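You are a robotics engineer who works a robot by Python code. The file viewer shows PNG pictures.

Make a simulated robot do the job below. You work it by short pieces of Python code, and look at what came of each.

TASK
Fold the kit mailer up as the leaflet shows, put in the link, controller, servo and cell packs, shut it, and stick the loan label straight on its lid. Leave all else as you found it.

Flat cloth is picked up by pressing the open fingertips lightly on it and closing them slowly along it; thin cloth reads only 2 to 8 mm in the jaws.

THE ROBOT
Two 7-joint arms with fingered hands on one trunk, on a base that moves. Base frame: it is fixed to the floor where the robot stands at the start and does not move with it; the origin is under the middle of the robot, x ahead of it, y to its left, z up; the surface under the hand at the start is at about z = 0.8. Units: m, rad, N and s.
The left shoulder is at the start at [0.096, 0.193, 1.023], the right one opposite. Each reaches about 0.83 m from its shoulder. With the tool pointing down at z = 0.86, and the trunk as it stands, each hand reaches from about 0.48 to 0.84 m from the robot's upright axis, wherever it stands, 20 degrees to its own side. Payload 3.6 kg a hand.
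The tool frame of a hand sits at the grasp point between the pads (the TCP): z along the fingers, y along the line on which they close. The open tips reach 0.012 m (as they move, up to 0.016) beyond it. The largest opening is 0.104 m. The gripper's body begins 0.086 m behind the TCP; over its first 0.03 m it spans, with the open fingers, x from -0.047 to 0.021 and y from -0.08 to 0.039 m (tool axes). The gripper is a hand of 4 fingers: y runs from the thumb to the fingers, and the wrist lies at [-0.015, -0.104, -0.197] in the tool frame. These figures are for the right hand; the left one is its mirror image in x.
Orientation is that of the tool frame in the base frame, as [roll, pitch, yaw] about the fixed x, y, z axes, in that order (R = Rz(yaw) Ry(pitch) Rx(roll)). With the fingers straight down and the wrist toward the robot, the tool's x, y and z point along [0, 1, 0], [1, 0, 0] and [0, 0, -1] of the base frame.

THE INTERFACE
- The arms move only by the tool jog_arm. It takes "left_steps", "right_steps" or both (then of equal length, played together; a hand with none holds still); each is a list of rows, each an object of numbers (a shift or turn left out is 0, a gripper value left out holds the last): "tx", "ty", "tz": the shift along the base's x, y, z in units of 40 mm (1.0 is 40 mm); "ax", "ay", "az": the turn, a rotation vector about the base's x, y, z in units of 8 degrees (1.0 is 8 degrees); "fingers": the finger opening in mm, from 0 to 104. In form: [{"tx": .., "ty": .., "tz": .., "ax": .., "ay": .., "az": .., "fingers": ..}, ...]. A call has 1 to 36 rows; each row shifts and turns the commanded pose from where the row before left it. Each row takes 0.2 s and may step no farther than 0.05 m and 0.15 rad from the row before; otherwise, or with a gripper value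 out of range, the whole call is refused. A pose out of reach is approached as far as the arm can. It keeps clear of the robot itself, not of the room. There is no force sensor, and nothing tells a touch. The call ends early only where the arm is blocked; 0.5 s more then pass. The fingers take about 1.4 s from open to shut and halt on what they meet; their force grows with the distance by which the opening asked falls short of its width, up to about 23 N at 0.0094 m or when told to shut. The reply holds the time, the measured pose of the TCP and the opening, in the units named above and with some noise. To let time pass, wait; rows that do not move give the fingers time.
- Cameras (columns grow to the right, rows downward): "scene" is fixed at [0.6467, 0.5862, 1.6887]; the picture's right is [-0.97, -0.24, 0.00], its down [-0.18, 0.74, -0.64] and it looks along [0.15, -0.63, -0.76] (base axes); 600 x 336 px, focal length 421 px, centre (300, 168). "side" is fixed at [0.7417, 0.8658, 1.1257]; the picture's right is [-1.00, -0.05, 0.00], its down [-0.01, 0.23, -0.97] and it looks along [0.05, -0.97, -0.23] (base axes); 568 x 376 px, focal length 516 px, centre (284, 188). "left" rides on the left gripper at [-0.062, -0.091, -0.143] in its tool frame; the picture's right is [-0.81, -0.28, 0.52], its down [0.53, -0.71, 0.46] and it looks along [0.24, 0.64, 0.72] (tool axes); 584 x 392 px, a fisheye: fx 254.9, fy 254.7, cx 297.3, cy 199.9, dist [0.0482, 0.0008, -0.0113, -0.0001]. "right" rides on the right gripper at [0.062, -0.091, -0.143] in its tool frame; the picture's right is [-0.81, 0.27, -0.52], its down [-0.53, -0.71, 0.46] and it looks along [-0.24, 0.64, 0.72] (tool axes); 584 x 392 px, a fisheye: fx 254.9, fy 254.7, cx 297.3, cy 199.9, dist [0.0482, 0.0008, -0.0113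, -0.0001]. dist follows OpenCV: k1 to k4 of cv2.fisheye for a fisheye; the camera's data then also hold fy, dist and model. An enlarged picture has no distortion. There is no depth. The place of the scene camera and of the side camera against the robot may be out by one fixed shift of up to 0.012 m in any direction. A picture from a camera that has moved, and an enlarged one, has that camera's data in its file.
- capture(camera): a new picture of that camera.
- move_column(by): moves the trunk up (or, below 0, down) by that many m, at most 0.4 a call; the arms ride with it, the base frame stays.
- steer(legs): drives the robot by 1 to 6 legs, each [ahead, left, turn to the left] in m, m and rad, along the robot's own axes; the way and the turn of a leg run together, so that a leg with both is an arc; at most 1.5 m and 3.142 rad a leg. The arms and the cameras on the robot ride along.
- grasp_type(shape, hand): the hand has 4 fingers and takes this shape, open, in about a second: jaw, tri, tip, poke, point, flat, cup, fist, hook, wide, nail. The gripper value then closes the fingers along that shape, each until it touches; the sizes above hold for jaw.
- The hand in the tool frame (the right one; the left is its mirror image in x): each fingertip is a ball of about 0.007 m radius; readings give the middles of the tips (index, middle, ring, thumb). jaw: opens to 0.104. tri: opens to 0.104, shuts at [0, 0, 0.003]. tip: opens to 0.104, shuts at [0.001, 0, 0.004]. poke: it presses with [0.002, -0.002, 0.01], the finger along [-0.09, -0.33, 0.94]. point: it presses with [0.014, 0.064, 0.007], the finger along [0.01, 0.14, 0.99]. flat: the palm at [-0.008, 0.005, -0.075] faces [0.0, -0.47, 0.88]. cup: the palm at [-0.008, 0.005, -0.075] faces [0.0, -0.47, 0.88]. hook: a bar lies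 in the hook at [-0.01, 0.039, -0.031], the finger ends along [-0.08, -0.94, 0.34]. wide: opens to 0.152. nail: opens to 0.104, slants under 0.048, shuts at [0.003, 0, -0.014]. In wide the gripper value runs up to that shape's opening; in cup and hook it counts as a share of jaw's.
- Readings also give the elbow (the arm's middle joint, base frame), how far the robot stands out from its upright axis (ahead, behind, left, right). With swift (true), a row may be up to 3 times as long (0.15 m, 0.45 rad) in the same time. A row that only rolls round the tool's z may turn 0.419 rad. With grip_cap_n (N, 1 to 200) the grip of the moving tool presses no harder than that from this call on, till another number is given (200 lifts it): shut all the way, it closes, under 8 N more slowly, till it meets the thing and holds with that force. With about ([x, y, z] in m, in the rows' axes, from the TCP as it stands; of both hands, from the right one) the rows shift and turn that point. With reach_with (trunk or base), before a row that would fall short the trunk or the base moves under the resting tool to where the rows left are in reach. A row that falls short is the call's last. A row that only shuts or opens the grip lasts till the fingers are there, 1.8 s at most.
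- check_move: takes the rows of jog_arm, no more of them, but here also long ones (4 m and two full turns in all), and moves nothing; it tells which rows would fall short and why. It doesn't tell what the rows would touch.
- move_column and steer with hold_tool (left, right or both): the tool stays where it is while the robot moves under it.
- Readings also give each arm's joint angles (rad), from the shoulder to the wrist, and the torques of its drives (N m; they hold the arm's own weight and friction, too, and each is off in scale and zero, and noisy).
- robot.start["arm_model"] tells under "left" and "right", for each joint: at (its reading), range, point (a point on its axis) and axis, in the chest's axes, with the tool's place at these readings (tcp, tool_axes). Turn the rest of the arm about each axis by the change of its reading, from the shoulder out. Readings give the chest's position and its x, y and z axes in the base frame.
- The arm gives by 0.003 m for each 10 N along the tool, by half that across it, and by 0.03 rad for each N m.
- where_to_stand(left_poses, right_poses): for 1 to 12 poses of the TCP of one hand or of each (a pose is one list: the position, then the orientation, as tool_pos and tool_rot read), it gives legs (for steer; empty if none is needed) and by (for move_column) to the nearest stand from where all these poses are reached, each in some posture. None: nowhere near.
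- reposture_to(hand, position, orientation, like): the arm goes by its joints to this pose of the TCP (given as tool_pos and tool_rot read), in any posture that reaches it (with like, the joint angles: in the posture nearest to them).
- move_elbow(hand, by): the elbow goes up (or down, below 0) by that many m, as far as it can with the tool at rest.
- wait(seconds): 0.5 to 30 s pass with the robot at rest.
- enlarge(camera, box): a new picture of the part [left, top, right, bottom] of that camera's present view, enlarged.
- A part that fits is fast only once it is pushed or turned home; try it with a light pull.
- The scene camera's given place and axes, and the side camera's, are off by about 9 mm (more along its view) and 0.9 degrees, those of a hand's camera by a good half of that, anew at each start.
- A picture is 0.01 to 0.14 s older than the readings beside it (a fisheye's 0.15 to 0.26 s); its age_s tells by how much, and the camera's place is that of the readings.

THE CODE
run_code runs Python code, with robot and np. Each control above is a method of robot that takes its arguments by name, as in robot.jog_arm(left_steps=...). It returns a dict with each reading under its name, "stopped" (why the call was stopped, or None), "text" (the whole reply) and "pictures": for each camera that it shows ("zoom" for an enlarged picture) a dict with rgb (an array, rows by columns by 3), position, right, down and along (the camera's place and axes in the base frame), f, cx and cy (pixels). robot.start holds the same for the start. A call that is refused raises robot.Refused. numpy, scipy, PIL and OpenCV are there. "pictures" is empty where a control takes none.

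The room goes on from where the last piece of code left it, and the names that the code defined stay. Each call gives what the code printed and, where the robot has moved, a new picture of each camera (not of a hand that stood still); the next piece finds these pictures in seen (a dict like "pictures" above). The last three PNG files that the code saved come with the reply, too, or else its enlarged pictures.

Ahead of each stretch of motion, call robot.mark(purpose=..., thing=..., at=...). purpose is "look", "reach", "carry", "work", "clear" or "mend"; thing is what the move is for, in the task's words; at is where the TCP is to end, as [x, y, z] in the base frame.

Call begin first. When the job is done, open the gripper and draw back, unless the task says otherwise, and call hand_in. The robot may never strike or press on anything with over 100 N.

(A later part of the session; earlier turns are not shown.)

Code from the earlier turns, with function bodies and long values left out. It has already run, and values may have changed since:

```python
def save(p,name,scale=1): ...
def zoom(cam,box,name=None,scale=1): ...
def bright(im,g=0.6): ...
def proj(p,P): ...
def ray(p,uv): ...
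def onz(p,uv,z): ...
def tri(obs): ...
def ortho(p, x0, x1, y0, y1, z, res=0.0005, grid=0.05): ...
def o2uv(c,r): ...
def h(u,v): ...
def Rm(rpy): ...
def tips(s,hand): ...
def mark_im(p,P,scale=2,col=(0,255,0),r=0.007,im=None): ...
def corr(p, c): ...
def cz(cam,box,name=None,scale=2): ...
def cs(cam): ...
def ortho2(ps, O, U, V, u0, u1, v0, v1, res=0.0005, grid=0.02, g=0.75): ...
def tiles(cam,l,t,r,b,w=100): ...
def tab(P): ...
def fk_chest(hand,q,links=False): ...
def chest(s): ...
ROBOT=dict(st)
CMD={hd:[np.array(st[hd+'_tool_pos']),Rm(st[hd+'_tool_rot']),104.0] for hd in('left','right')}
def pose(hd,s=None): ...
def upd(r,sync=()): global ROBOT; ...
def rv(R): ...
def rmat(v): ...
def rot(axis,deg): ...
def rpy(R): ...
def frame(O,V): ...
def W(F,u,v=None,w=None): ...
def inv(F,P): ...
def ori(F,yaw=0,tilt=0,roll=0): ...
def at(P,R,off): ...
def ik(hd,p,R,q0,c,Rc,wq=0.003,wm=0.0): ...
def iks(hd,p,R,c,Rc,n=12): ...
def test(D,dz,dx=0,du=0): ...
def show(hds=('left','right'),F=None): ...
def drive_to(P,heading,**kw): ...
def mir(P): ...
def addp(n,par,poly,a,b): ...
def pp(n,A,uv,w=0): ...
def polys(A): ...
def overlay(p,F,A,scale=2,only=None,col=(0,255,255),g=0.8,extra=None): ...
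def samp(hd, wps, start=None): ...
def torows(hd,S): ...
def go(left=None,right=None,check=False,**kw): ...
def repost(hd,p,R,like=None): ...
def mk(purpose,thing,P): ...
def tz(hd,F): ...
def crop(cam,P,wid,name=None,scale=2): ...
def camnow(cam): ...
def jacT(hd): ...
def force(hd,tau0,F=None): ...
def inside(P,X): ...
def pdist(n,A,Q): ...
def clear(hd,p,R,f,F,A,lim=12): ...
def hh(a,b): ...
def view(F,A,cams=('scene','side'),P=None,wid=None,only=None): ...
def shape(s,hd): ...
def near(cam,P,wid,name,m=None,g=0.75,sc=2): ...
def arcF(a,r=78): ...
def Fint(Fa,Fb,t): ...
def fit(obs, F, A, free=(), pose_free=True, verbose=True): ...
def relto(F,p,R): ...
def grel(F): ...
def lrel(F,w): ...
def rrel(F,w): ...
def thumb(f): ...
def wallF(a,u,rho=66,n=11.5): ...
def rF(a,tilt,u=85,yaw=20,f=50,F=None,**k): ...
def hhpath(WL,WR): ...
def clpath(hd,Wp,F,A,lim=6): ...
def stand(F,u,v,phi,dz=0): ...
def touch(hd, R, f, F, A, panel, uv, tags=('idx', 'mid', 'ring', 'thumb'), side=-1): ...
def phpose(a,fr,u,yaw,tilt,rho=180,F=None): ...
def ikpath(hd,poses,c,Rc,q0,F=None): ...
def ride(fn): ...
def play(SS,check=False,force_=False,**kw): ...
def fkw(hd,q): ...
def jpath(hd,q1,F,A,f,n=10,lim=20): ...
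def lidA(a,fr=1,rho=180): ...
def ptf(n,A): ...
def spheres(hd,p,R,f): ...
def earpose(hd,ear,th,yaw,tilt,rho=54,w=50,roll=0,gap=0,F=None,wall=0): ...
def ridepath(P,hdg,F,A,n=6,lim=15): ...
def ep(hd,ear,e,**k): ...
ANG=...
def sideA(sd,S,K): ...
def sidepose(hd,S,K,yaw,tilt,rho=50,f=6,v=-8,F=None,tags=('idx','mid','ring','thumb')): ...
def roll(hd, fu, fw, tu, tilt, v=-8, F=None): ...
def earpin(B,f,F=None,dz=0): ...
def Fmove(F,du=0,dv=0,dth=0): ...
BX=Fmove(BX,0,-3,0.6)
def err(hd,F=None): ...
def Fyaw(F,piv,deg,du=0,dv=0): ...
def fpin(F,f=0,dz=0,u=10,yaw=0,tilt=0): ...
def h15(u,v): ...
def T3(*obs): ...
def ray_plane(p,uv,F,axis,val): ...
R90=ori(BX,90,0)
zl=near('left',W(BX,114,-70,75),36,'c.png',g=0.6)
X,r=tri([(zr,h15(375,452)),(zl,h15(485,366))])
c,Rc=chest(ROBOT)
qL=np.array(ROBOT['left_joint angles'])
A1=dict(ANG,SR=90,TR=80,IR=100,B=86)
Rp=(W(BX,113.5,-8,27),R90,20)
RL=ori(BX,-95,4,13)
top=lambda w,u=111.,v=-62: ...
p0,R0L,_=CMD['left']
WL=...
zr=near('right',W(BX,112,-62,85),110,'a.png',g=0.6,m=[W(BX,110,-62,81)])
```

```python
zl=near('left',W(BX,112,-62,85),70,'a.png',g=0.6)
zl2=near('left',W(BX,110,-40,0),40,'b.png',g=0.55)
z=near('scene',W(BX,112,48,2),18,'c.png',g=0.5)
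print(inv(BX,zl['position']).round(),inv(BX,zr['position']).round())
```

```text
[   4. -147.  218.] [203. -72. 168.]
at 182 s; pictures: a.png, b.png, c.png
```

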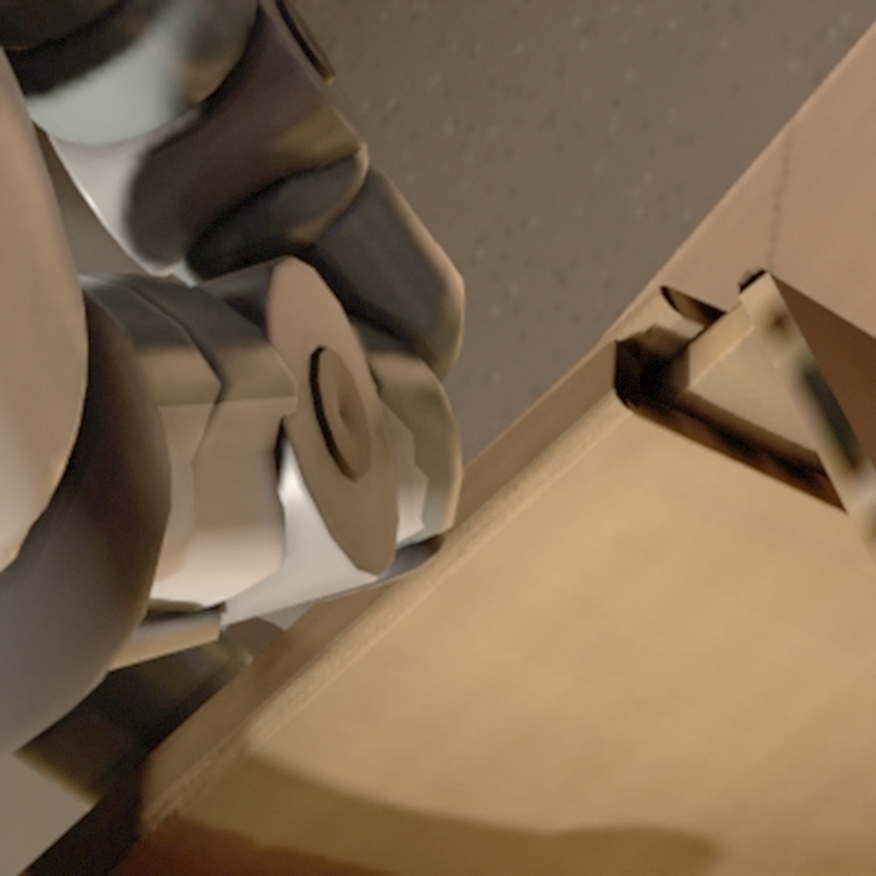

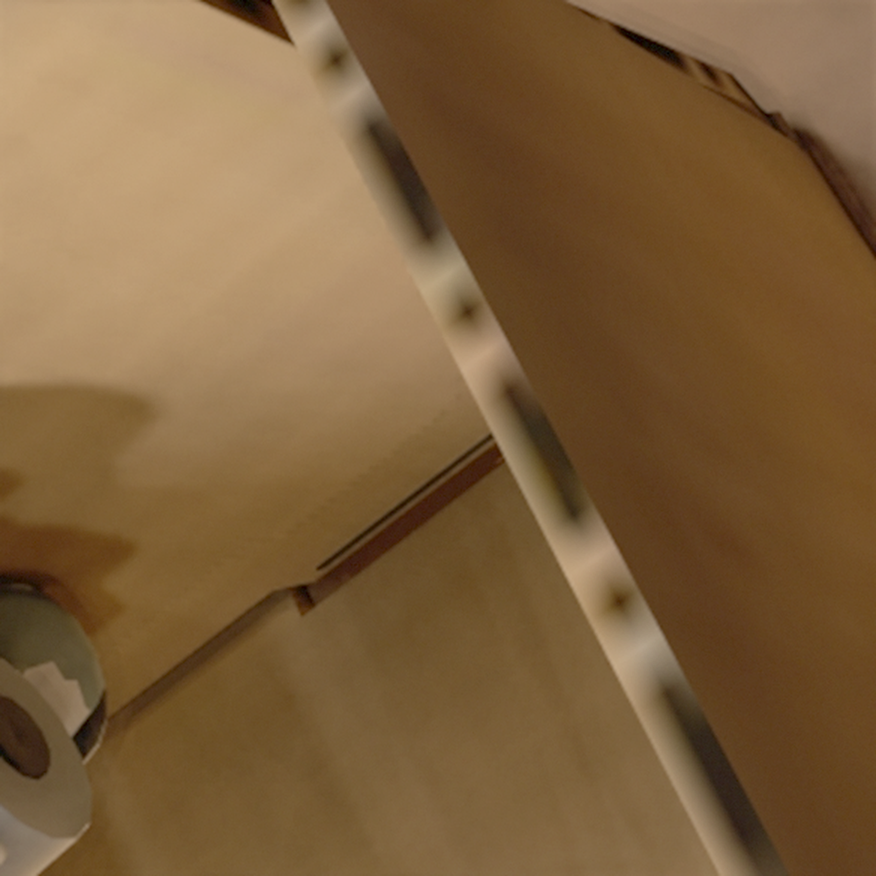

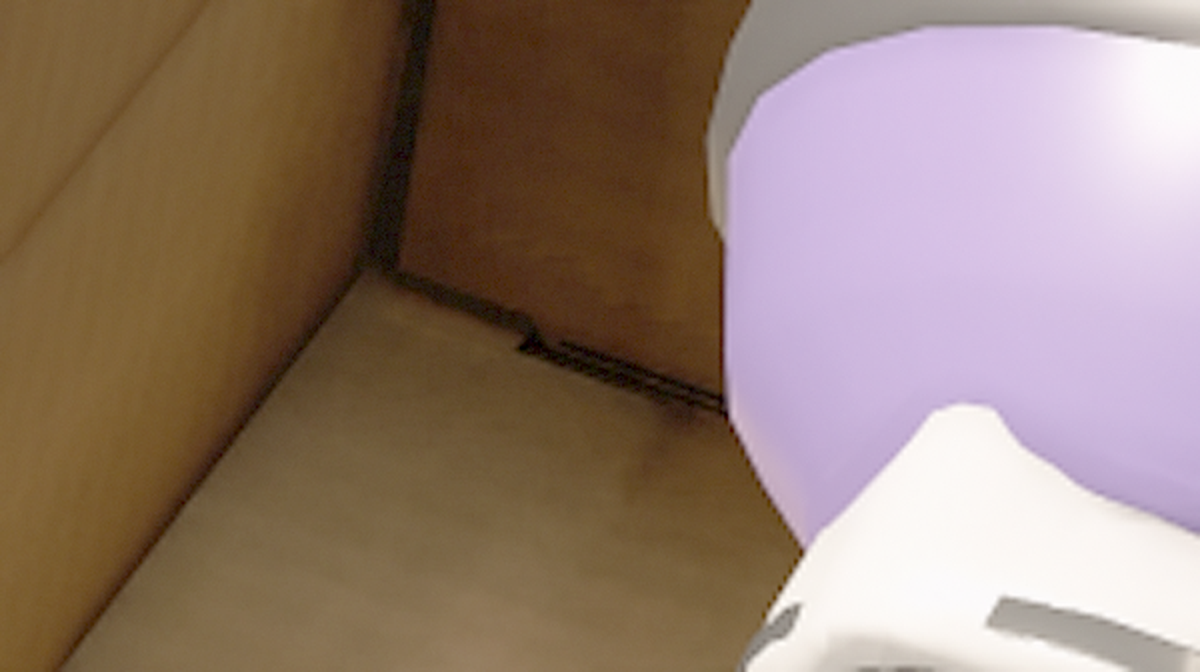

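```python
tauL=np.array(ROBOT['left_joint torques'])
mk('work','right side wall of the kit mailer',top(75,u=110))
go(left=[(top(84,u=110),None,0,8),(top(75,u=110),None,0,3)])
show(F=BX); print(tz('left',BX),force('left',tauL,BX))
zr=near('right',W(BX,112,-62,82),110,'a.png',g=0.6)
zl2=near('left',W(BX,110,-40,0),40,'b.png',g=0.55)
z=near('scene',W(BX,112,48,2),18,'c.png',g=0.5)
```

```text
left pos [110.9 -64.9  89.5] err [ 2.  -0.   1.9] rerr [ 0.1 -0.2  0.3] grip 0.0 q [ 1.58  0.34 -1.09  2.09  1.1  -1.3  -0.19] elb [-271. -118.  156.]
right pos [115.2  -8.   31.5] err [ 0.7 -0.   5.5] rerr [0.1 0.5 0.1] grip 0.0151 q [ 2.41  0.85 -2.18  1.86 -0.88  0.68  2.1 ] elb [ 412. -170.  348.]
[[116.1 -66.5  85.4]
 [103.  -67.5 143.8]
 [101.7 -53.6 155.8]
 [105.9 -62.5  87.8]] [  0.3  -0.4 -10.2]
at 184 s; pictures: scene, left, side, a.png, b.png, c.png
```

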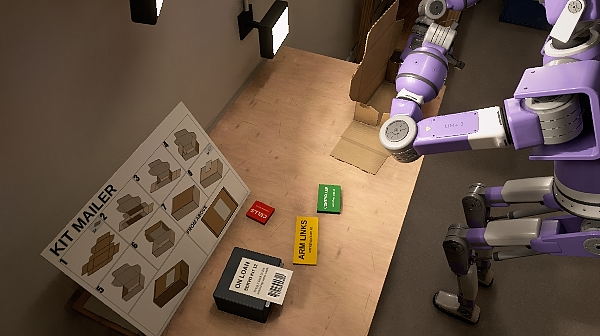

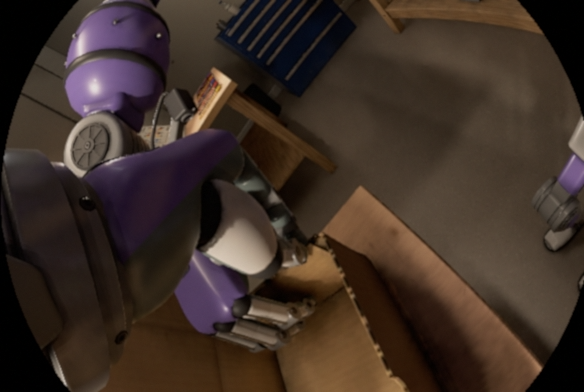

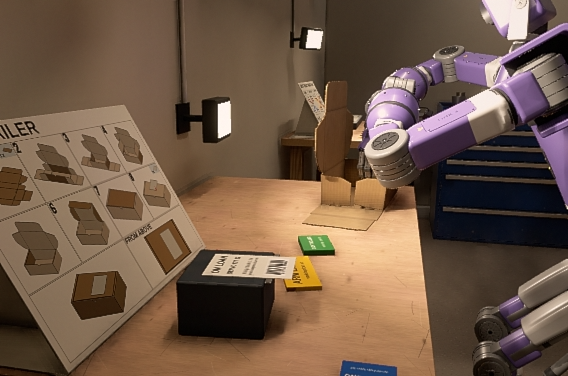

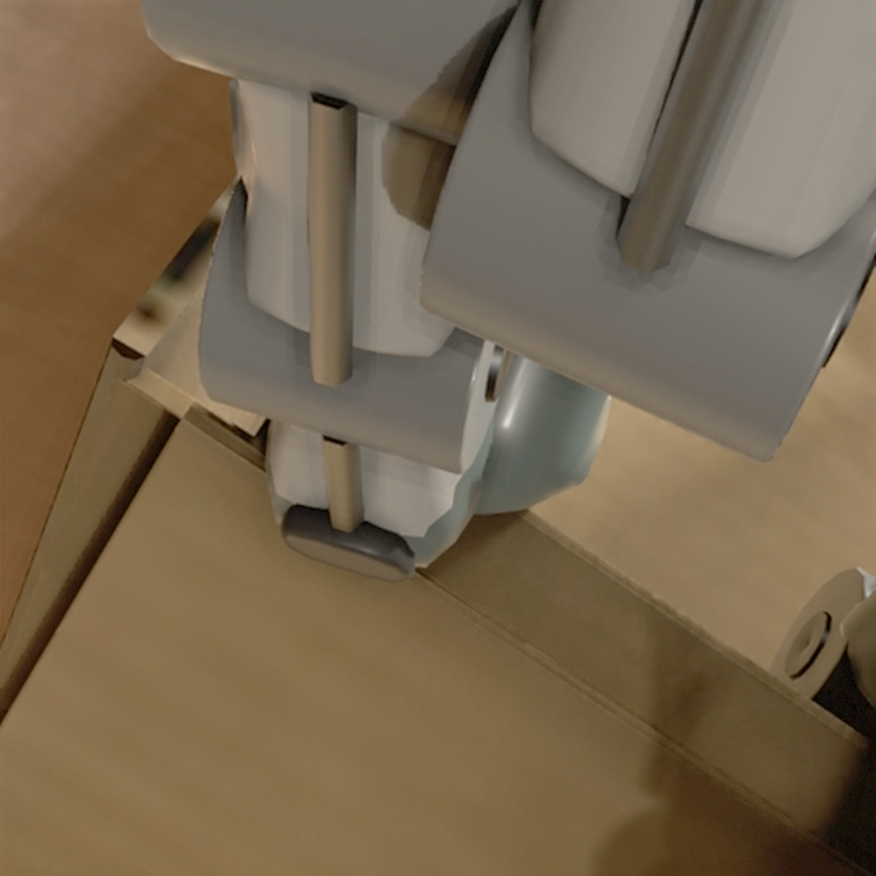

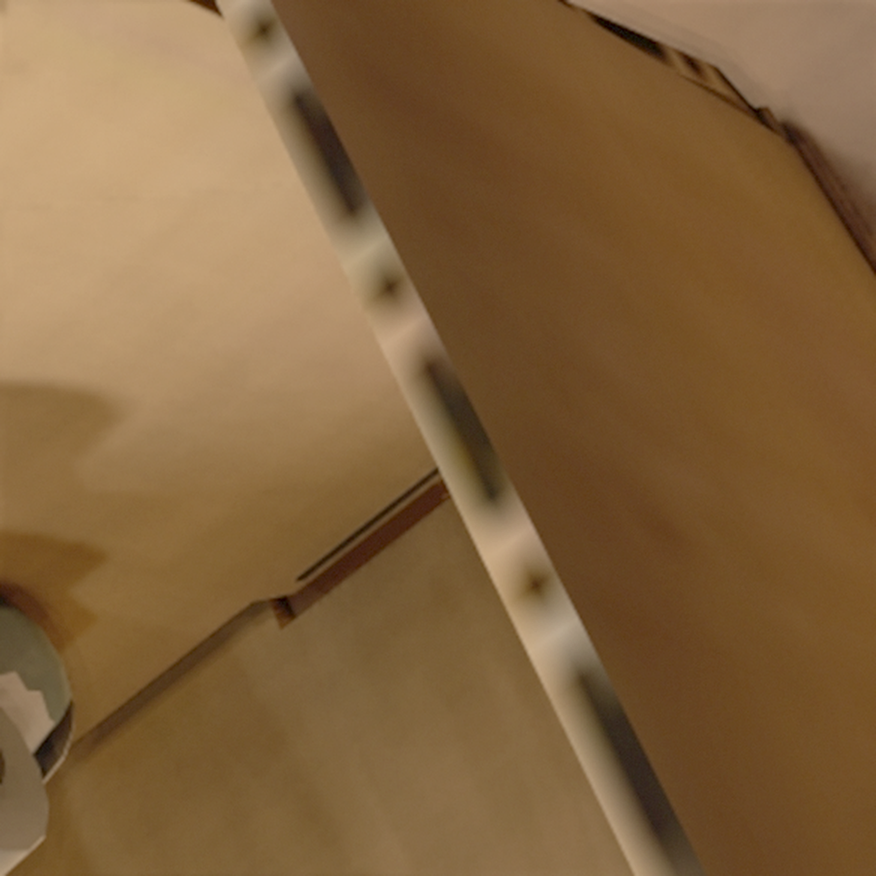

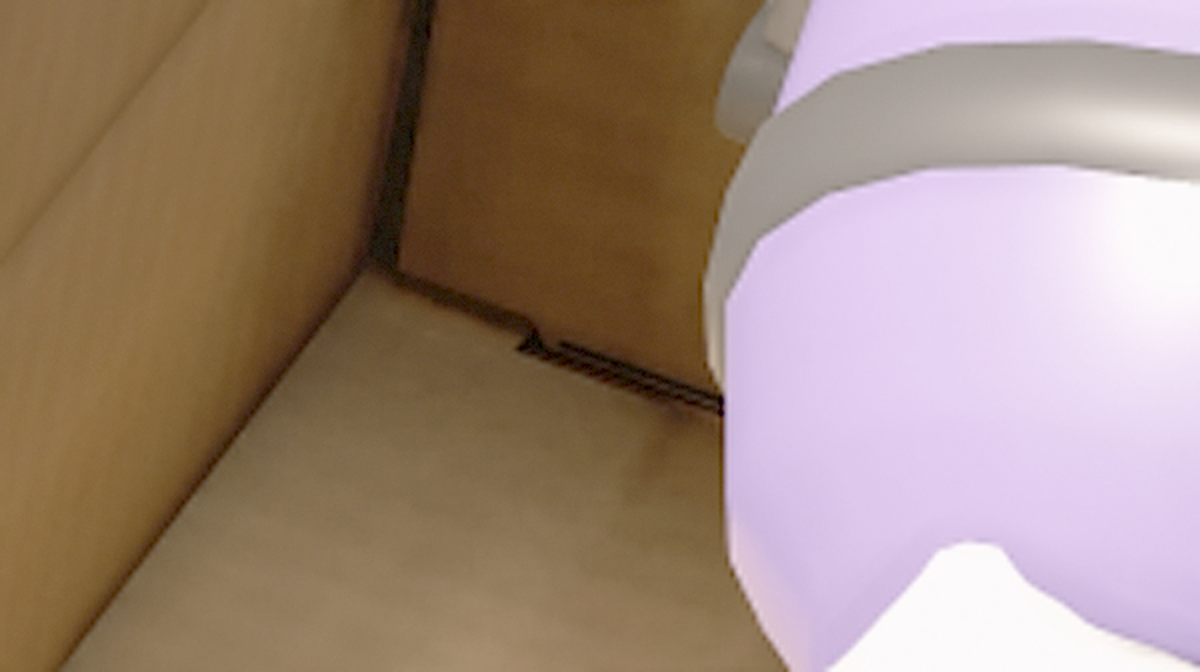

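```python
mk('work','right side wall of the kit mailer',top(70,u=112))
go(left=[(top(73,u=112),None,0,1.5),(top(70,u=112),None,0,1.5)],right=[(W(BX,114,-8,27),R90,6,5),(W(BX,114,-8,27),R90,11,5),(W(BX,114,-8,27),R90,14,5)])
show(F=BX); print(tz('left',BX),force('left',tauL,BX)); print(tz('right',BX))
zr=near('right',W(BX,112,-62,82),110,'a.png',g=0.6)
zl2=near('left',W(BX,110,-40,0),40,'b.png',g=0.55)
z=near('scene',W(BX,112,48,2),18,'c.png',g=0.5)
```

```text
left pos [112.5 -64.7  88.3] err [1.7 0.2 5.7] rerr [ 0.3 -0.5  0.4] grip 0.0 q [ 1.58  0.34 -1.09  2.08  1.09 -1.29 -0.19] elb [-266. -116.  154.]
right pos [111.8  -9.6  26.6] err [-2.2 -1.6 -0.4] rerr [-0.2  0.4 -0.1] grip 0.0139 q [ 2.4   0.84 -2.19  1.86 -0.89  0.67  2.1 ] elb [ 412. -171.  349.]
[[117.2 -66.7  85. ]
 [104.6 -66.4 139.6]
 [102.3 -52.6 150.6]
 [107.5 -62.3  86.6]] [  0.6   0.3 -18.3]
[[ 98.1 -16.   22.4]
 [ 97.6   1.2  24.1]
 [ 98.7  18.7  26.6]
 [123.4  -9.9  24.7]]
at 185 s; pictures: scene, right, side, a.png, b.png, c.png
```

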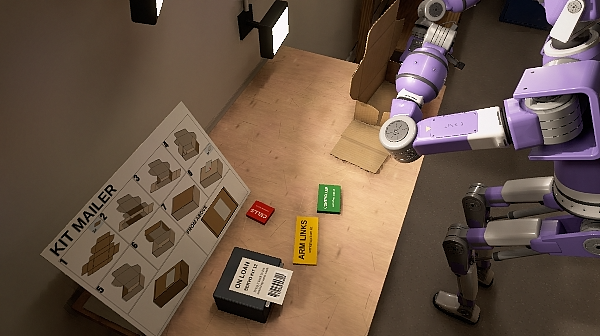

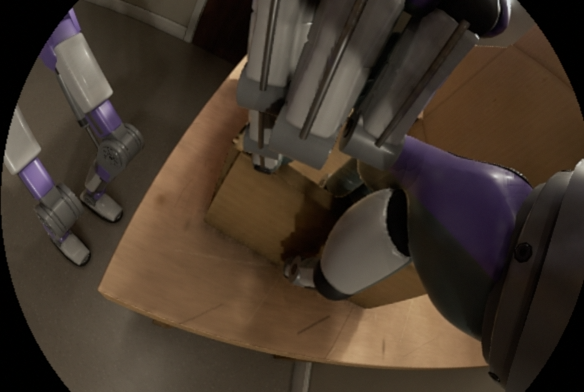

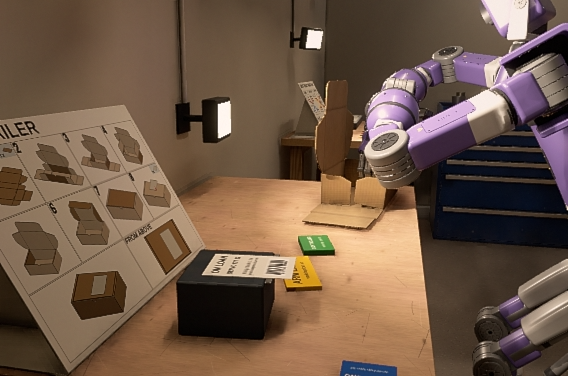

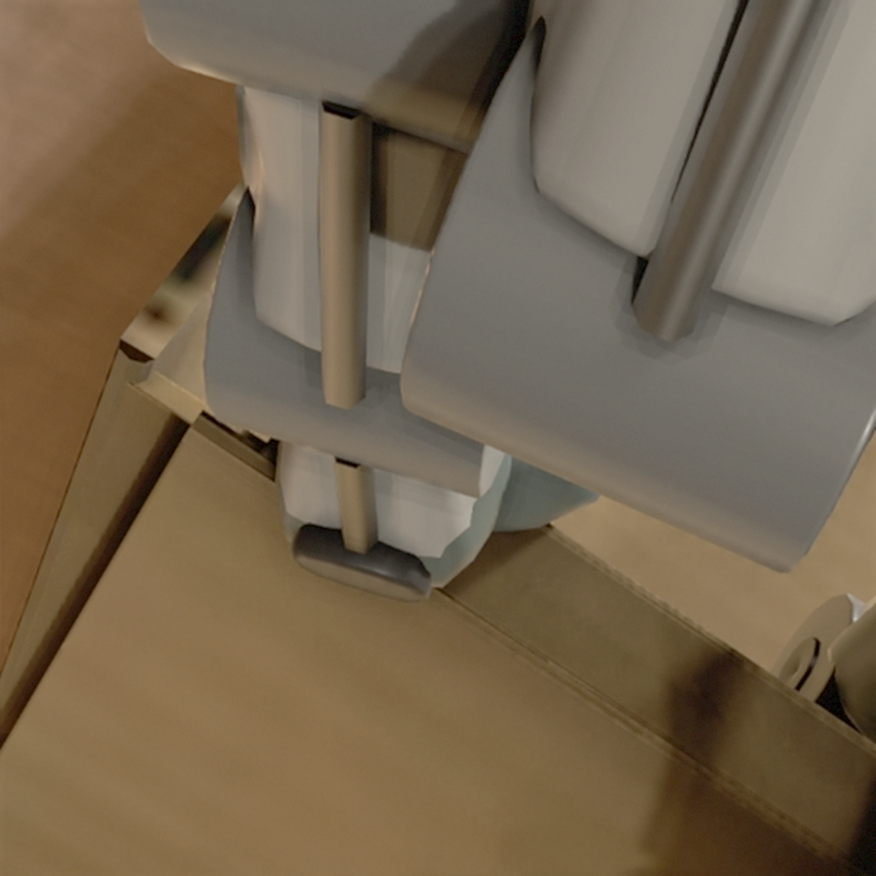

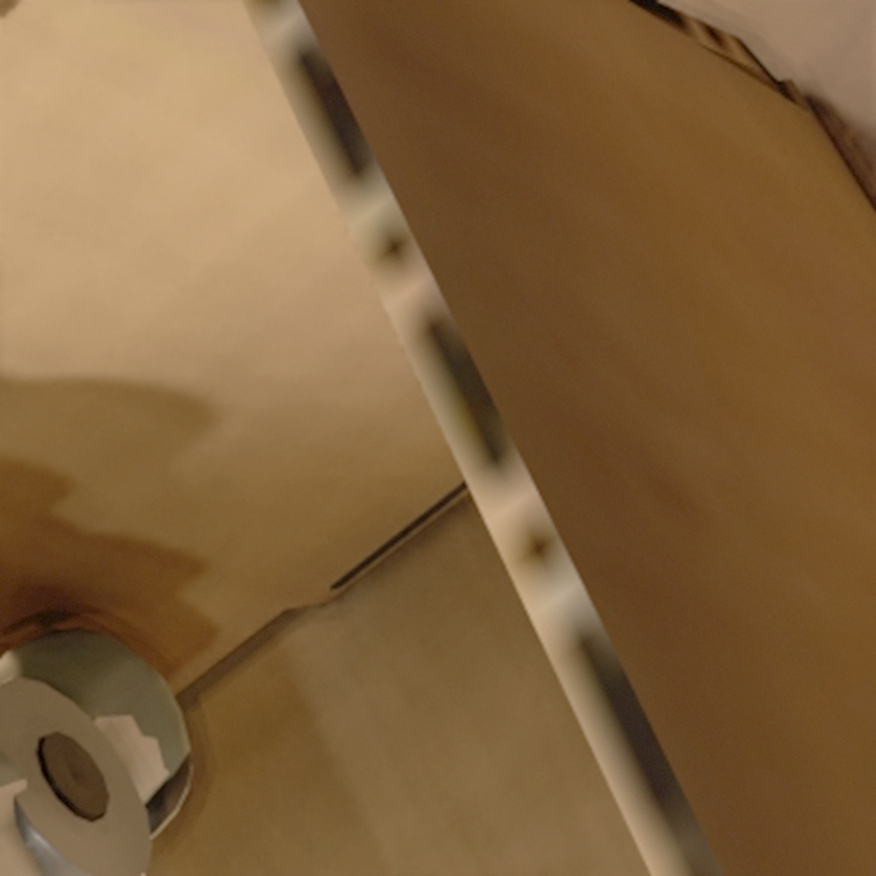

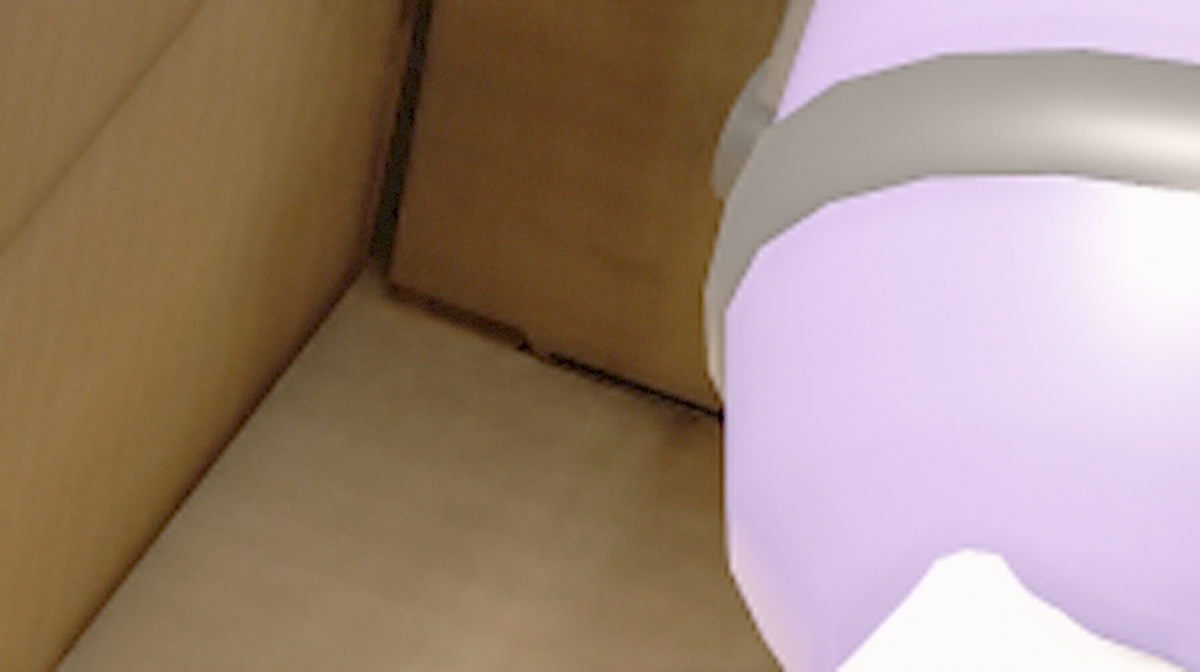

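```python
def big(cam,P,wid,name,g=0.5):
    z=crop(cam,P,wid); a=z['rgb'].astype(float); lo,hi=np.percentile(a,0.3),np.percentile(a,99.7); a=np.clip((a-lo)/(hi-lo),0,1)**g*255
    save(a.astype(np.uint8),name,2 if cam in('scene','side') else 1.5); return z
zl2=big('left',W(BX,107,-27,0),14,'a.png',0.8)
z=big('scene',W(BX,110,52,1),9,'b.png',0.6)
zs=big('side',W(BX,110,30,1),30,'c.png',0.6)
```

```text
at 185 s; pictures: a.png, b.png, c.png
```

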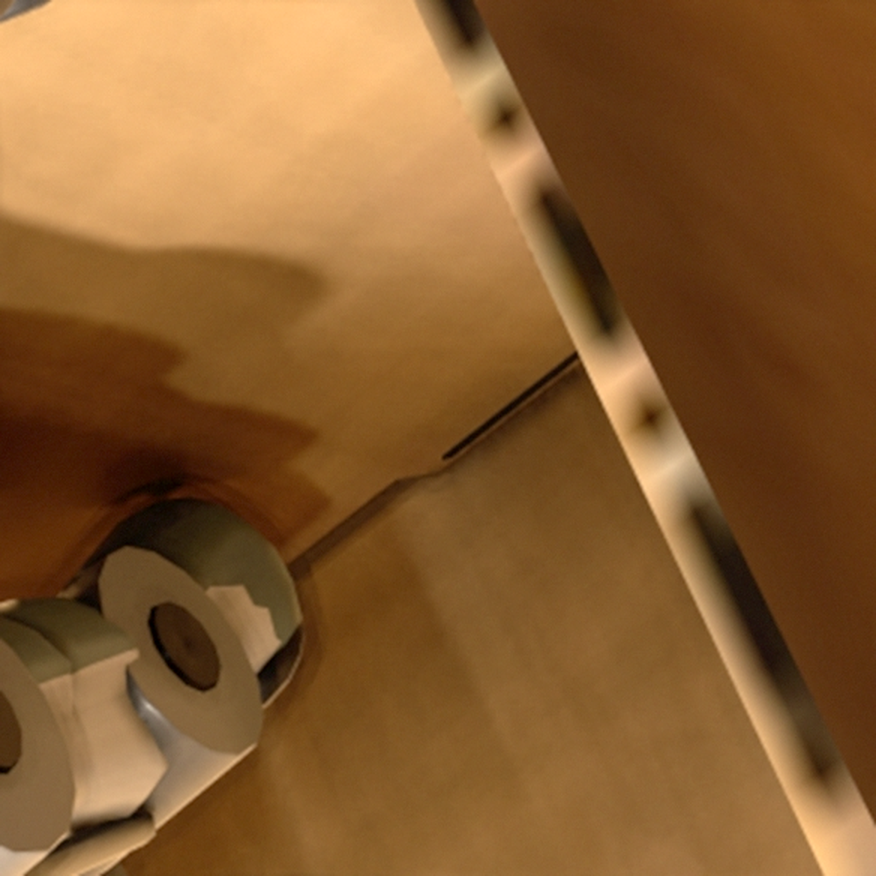

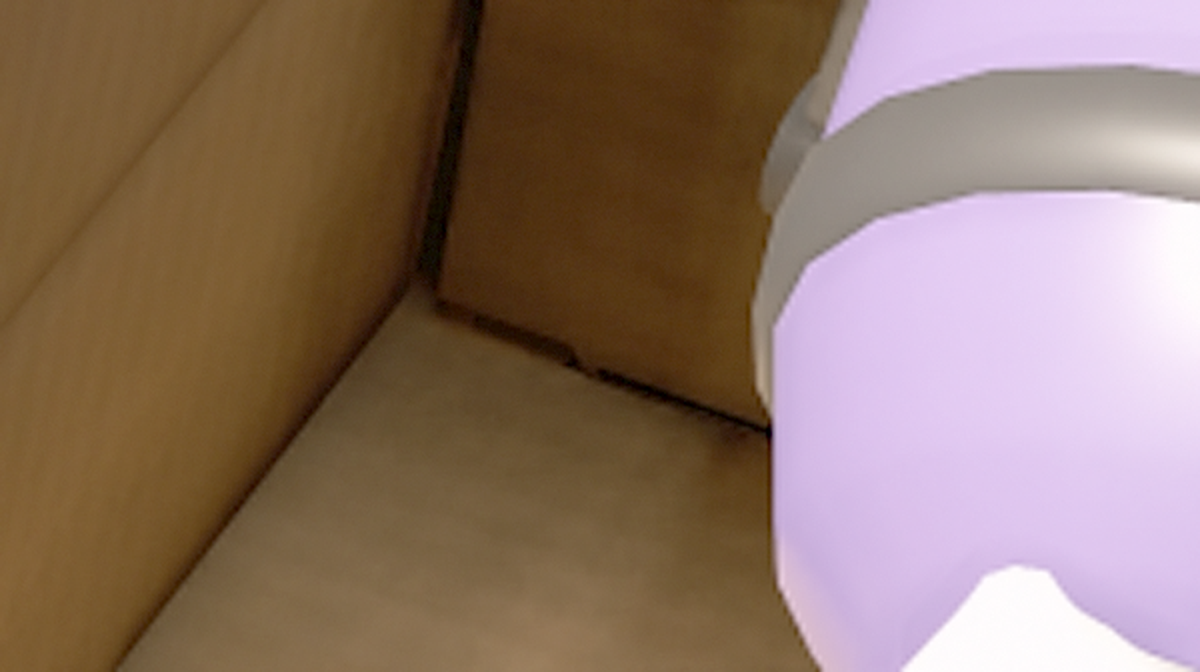

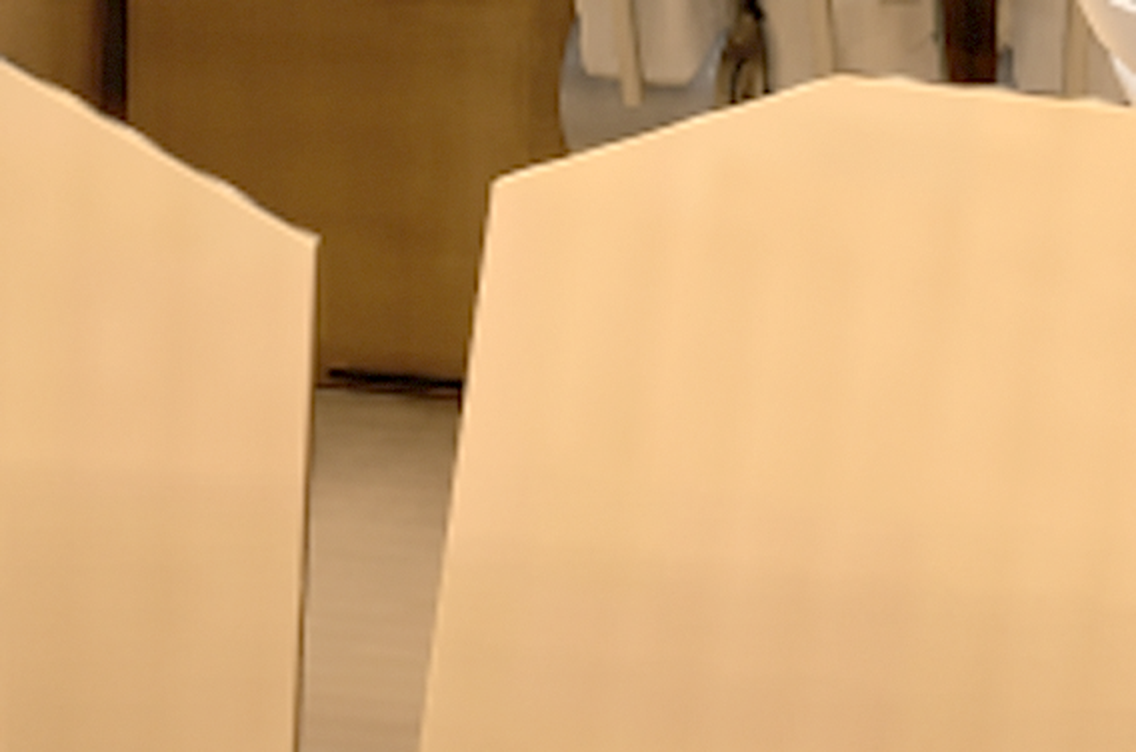

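```python
mk('work','right side wall of the kit mailer',top(66,u=114))
go(left=[(top(66,u=114),None,0,2)],right=[(W(BX,114.5,-8,27),R90,14,0.25),(W(BX,115,-8,26),R90,11,5),(W(BX,115,-8,25),R90,8,5)])
show(F=BX); print(tz('left',BX),force('left',tauL,BX)); print(tz('right',BX))
zl2=big('left',W(BX,107,-27,0),14,'a.png',0.8)
z=big('scene',W(BX,110,52,1),9,'b.png',0.6)
zr=near('right',W(BX,112,-62,82),110,'c.png',g=0.6)
```

```text
left pos [114.1 -64.7  88.1] err [1.2 0.2 9.5] rerr [ 0.4 -0.7  0.2] grip 0.0 q [ 1.57  0.33 -1.09  2.08  1.08 -1.29 -0.19] elb [-267. -117.  150.]
right pos [116.  -10.2  24.3] err [ 1.  -2.2 -0.7] rerr [-0.2  0.4 -0.1] grip 0.0122 q [ 2.4   0.84 -2.19  1.86 -0.89  0.67  2.09] elb [ 411. -170.  344.]
[[118.8 -66.8  84.8]
 [106.  -66.5 139.4]
 [103.8 -52.7 150.4]
 [109.1 -62.3  86.4]] [ -0.1  -0.4 -24.3]
[[104.7 -15.   21.4]
 [104.    1.2  21. ]
 [103.5  16.9  24.3]
 [125.6 -10.   22.6]]
at 187 s; pictures: scene, side, a.png, b.png, c.png
```

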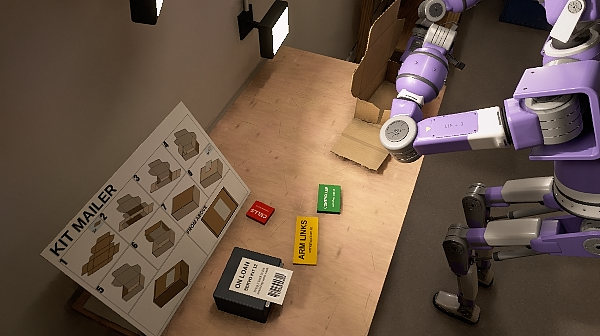

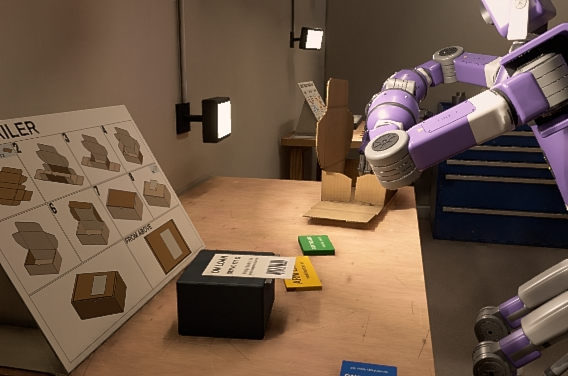

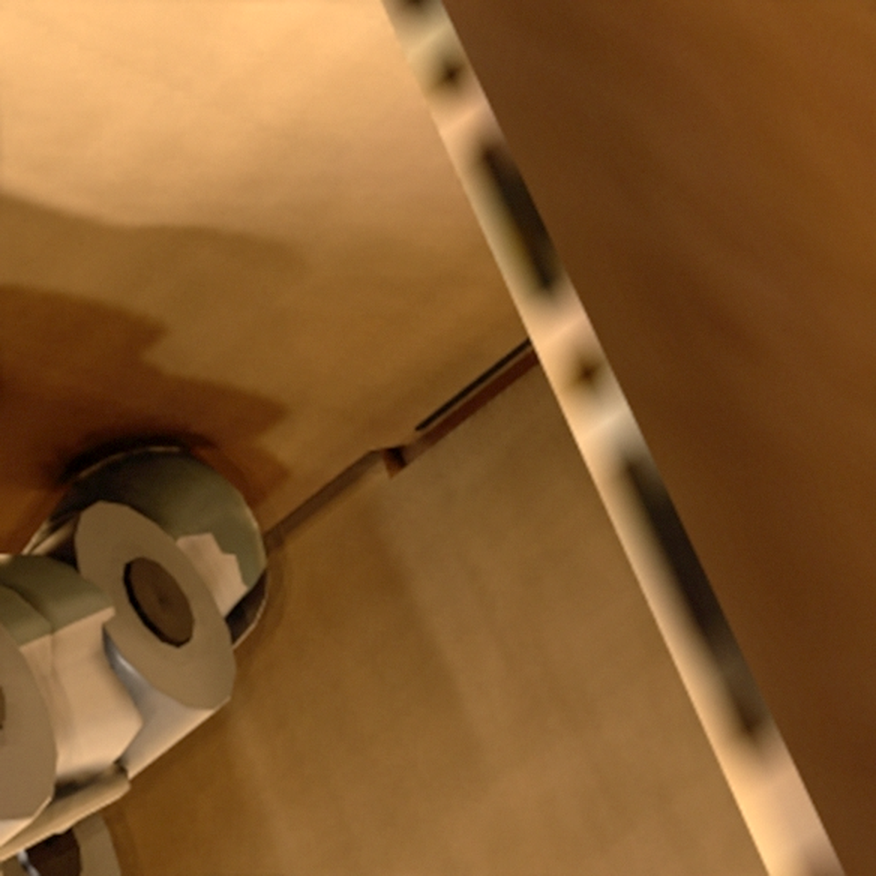

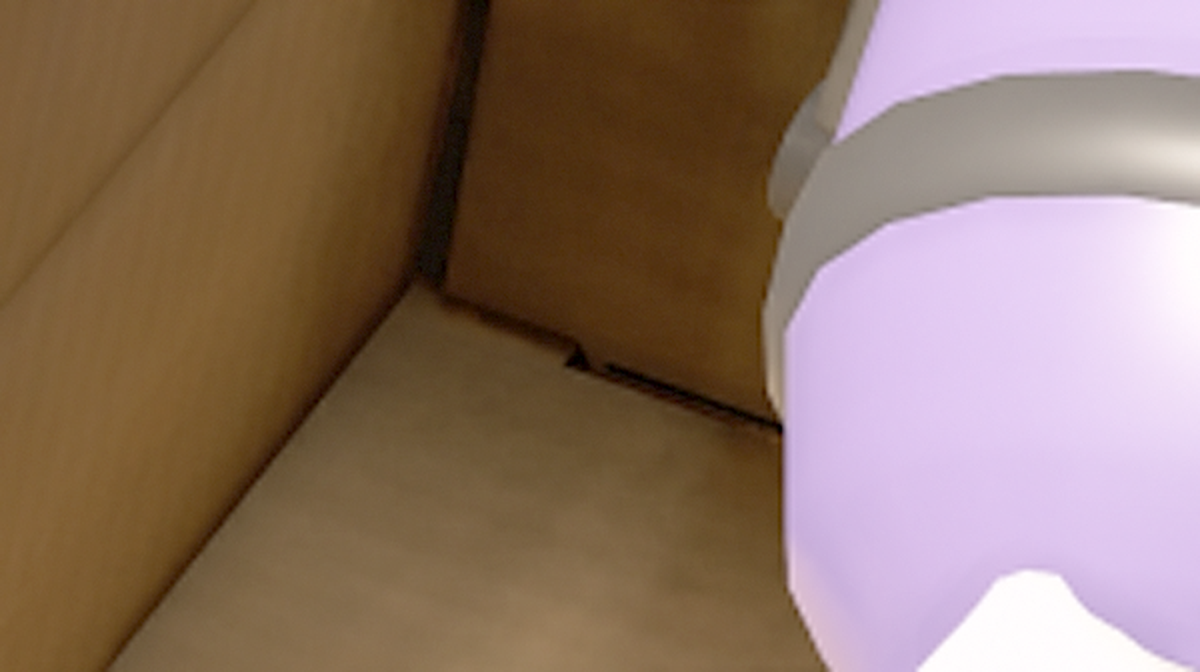

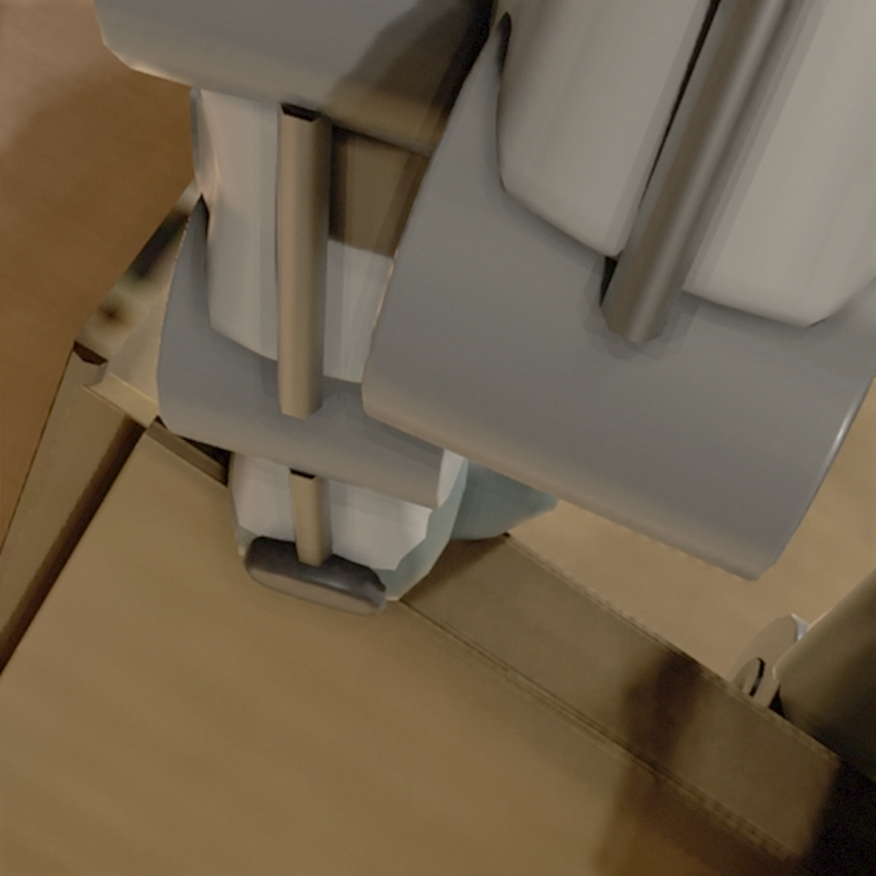

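```python
z0=BX['O'][2]
for nm,a,b in [('slot',(392,475),(567,363)),('tabtip',(412,443),(592,368)),('wall bottom',(378,450),(578,343)),('barb',(418,430),(608,367))]:
    print(nm,inv(BX,onz(zl2,h15(*a),z0)).round(2),inv(BX,onz(z,h(*b),z0)).round(2))
print(inv(BX,zl2['position']).round(),zl2['f'],z['f'],zs['f'])
zs=big('side',W(BX,110,30,1),30,'c.png',0.6)
save(z['rgb'][150:220,240:400],'a.png',7); save(zl2['rgb'][250:350,210:370],'b.png',7)
```

```text
slot [107.43 -22.46   0.  ] [107.99  56.15   0.  ]
tabtip [108.41 -25.08   0.  ] [108.61  53.6    0.  ]
wall bottom [109.57 -22.16   0.  ] [111.64  56.53   0.  ]
barb [108.91 -25.98   0.  ] [109.65  52.25   0.  ]
[   6. -148.  204.] 2178.6 6742.8 8264.4
at 187 s; pictures: c.png, a.png, b.png
```

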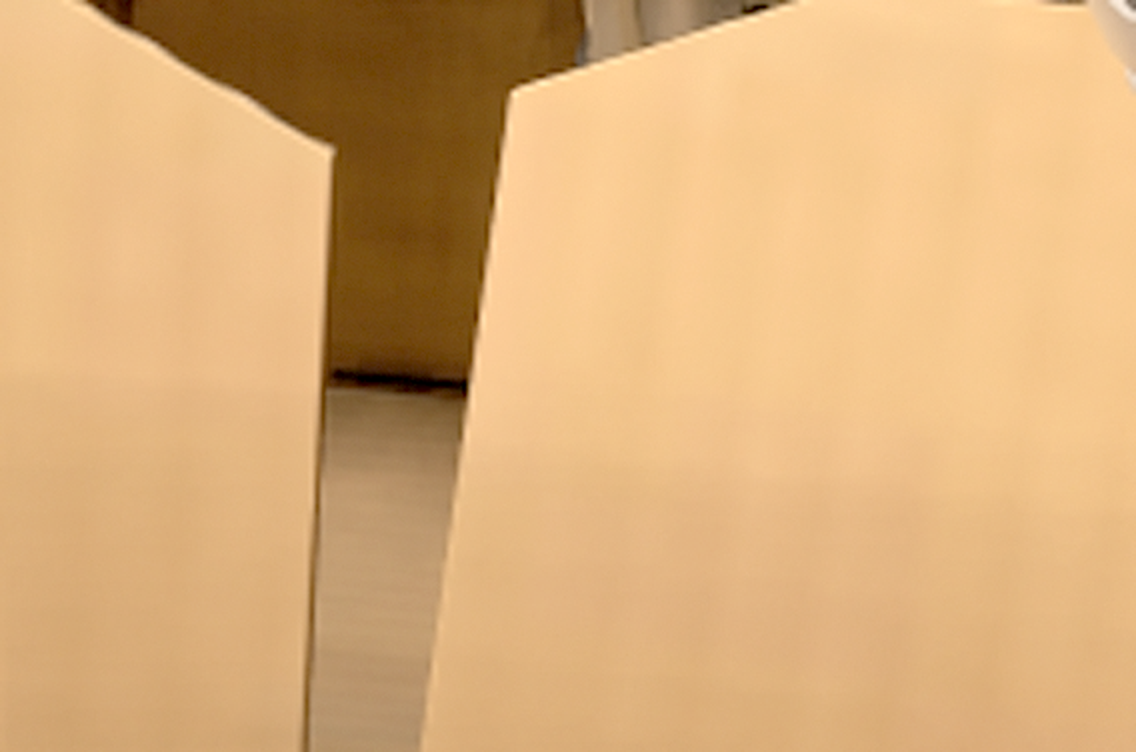

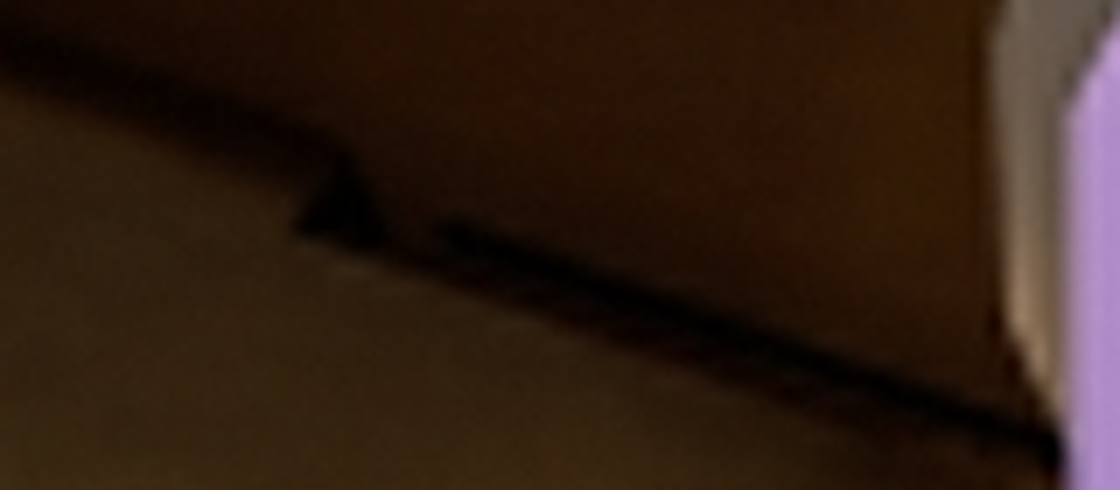

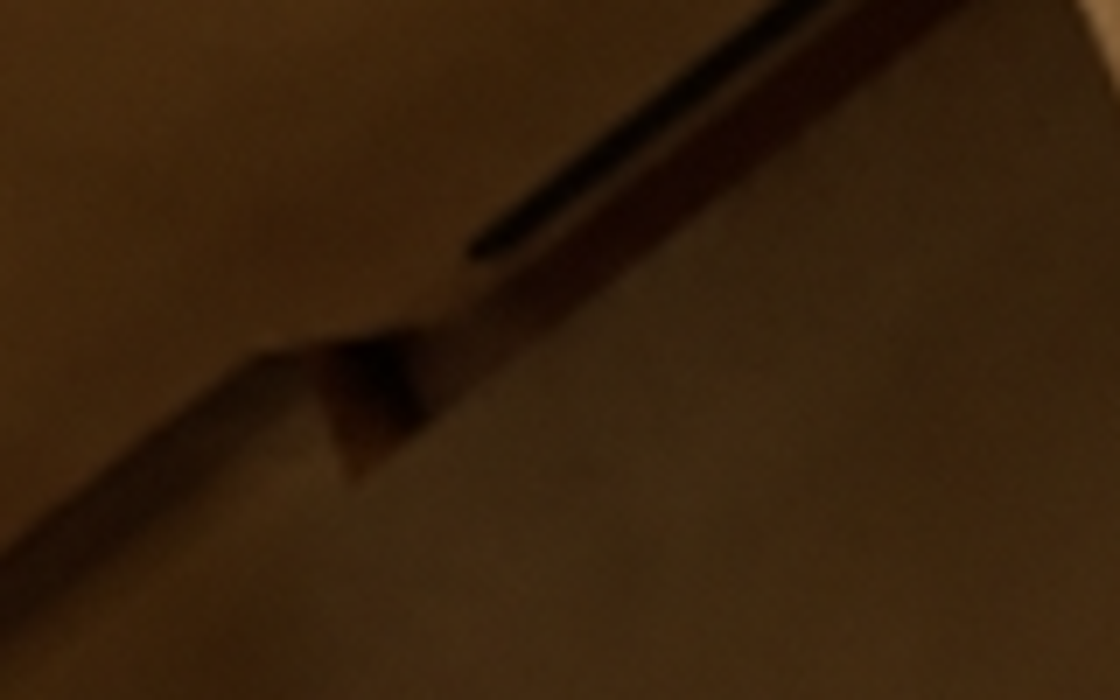

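```python
mk('work','right side wall of the kit mailer',top(66,u=106.5))
go(left=[(top(87,u=110),None,0,7),(top(87,u=106.5),None,0,4),(top(66,u=106.5),None,0,3.5)],right=[(W(BX,114,-8,25),R90,8,5)])
show(F=BX); print(tz('left',BX),force('left',tauL,BX)); print(tz('right',BX))
zl2=big('left',W(BX,107,-27,0),14,'a.png',0.8)
z=big('scene',W(BX,110,52,1),9,'b.png',0.6)
zr=near('right',W(BX,112,-62,82),110,'c.png',g=0.6)
```

```text
left pos [110.8 -64.8  91.7] err [ 5.4  0.  13.1] rerr [ 0.5 -1.3  0.3] grip 0.0 q [ 1.59  0.35 -1.09  2.1   1.1  -1.28 -0.19] elb [-275. -119.  156.]
right pos [115.3  -9.9  24.1] err [ 1.3 -1.9 -0.9] rerr [-0.2  0.4 -0.1] grip 0.0095 q [ 2.4   0.84 -2.19  1.86 -0.89  0.67  2.1 ] elb [ 411. -172.  346.]
[[108.9 -67.1  89.5]
 [102.2 -68.1 148. ]
 [100.5 -55.3 158.5]
 [112.6 -58.9  93.4]] [-10.4  -3.1 -31.7]
[[103.5 -15.4  21. ]
 [103.    0.8  20.4]
 [102.9  17.5  23.7]
 [124.1  -9.9  22.2]]
at 189 s; pictures: scene, left, side, a.png, b.png, c.png
```

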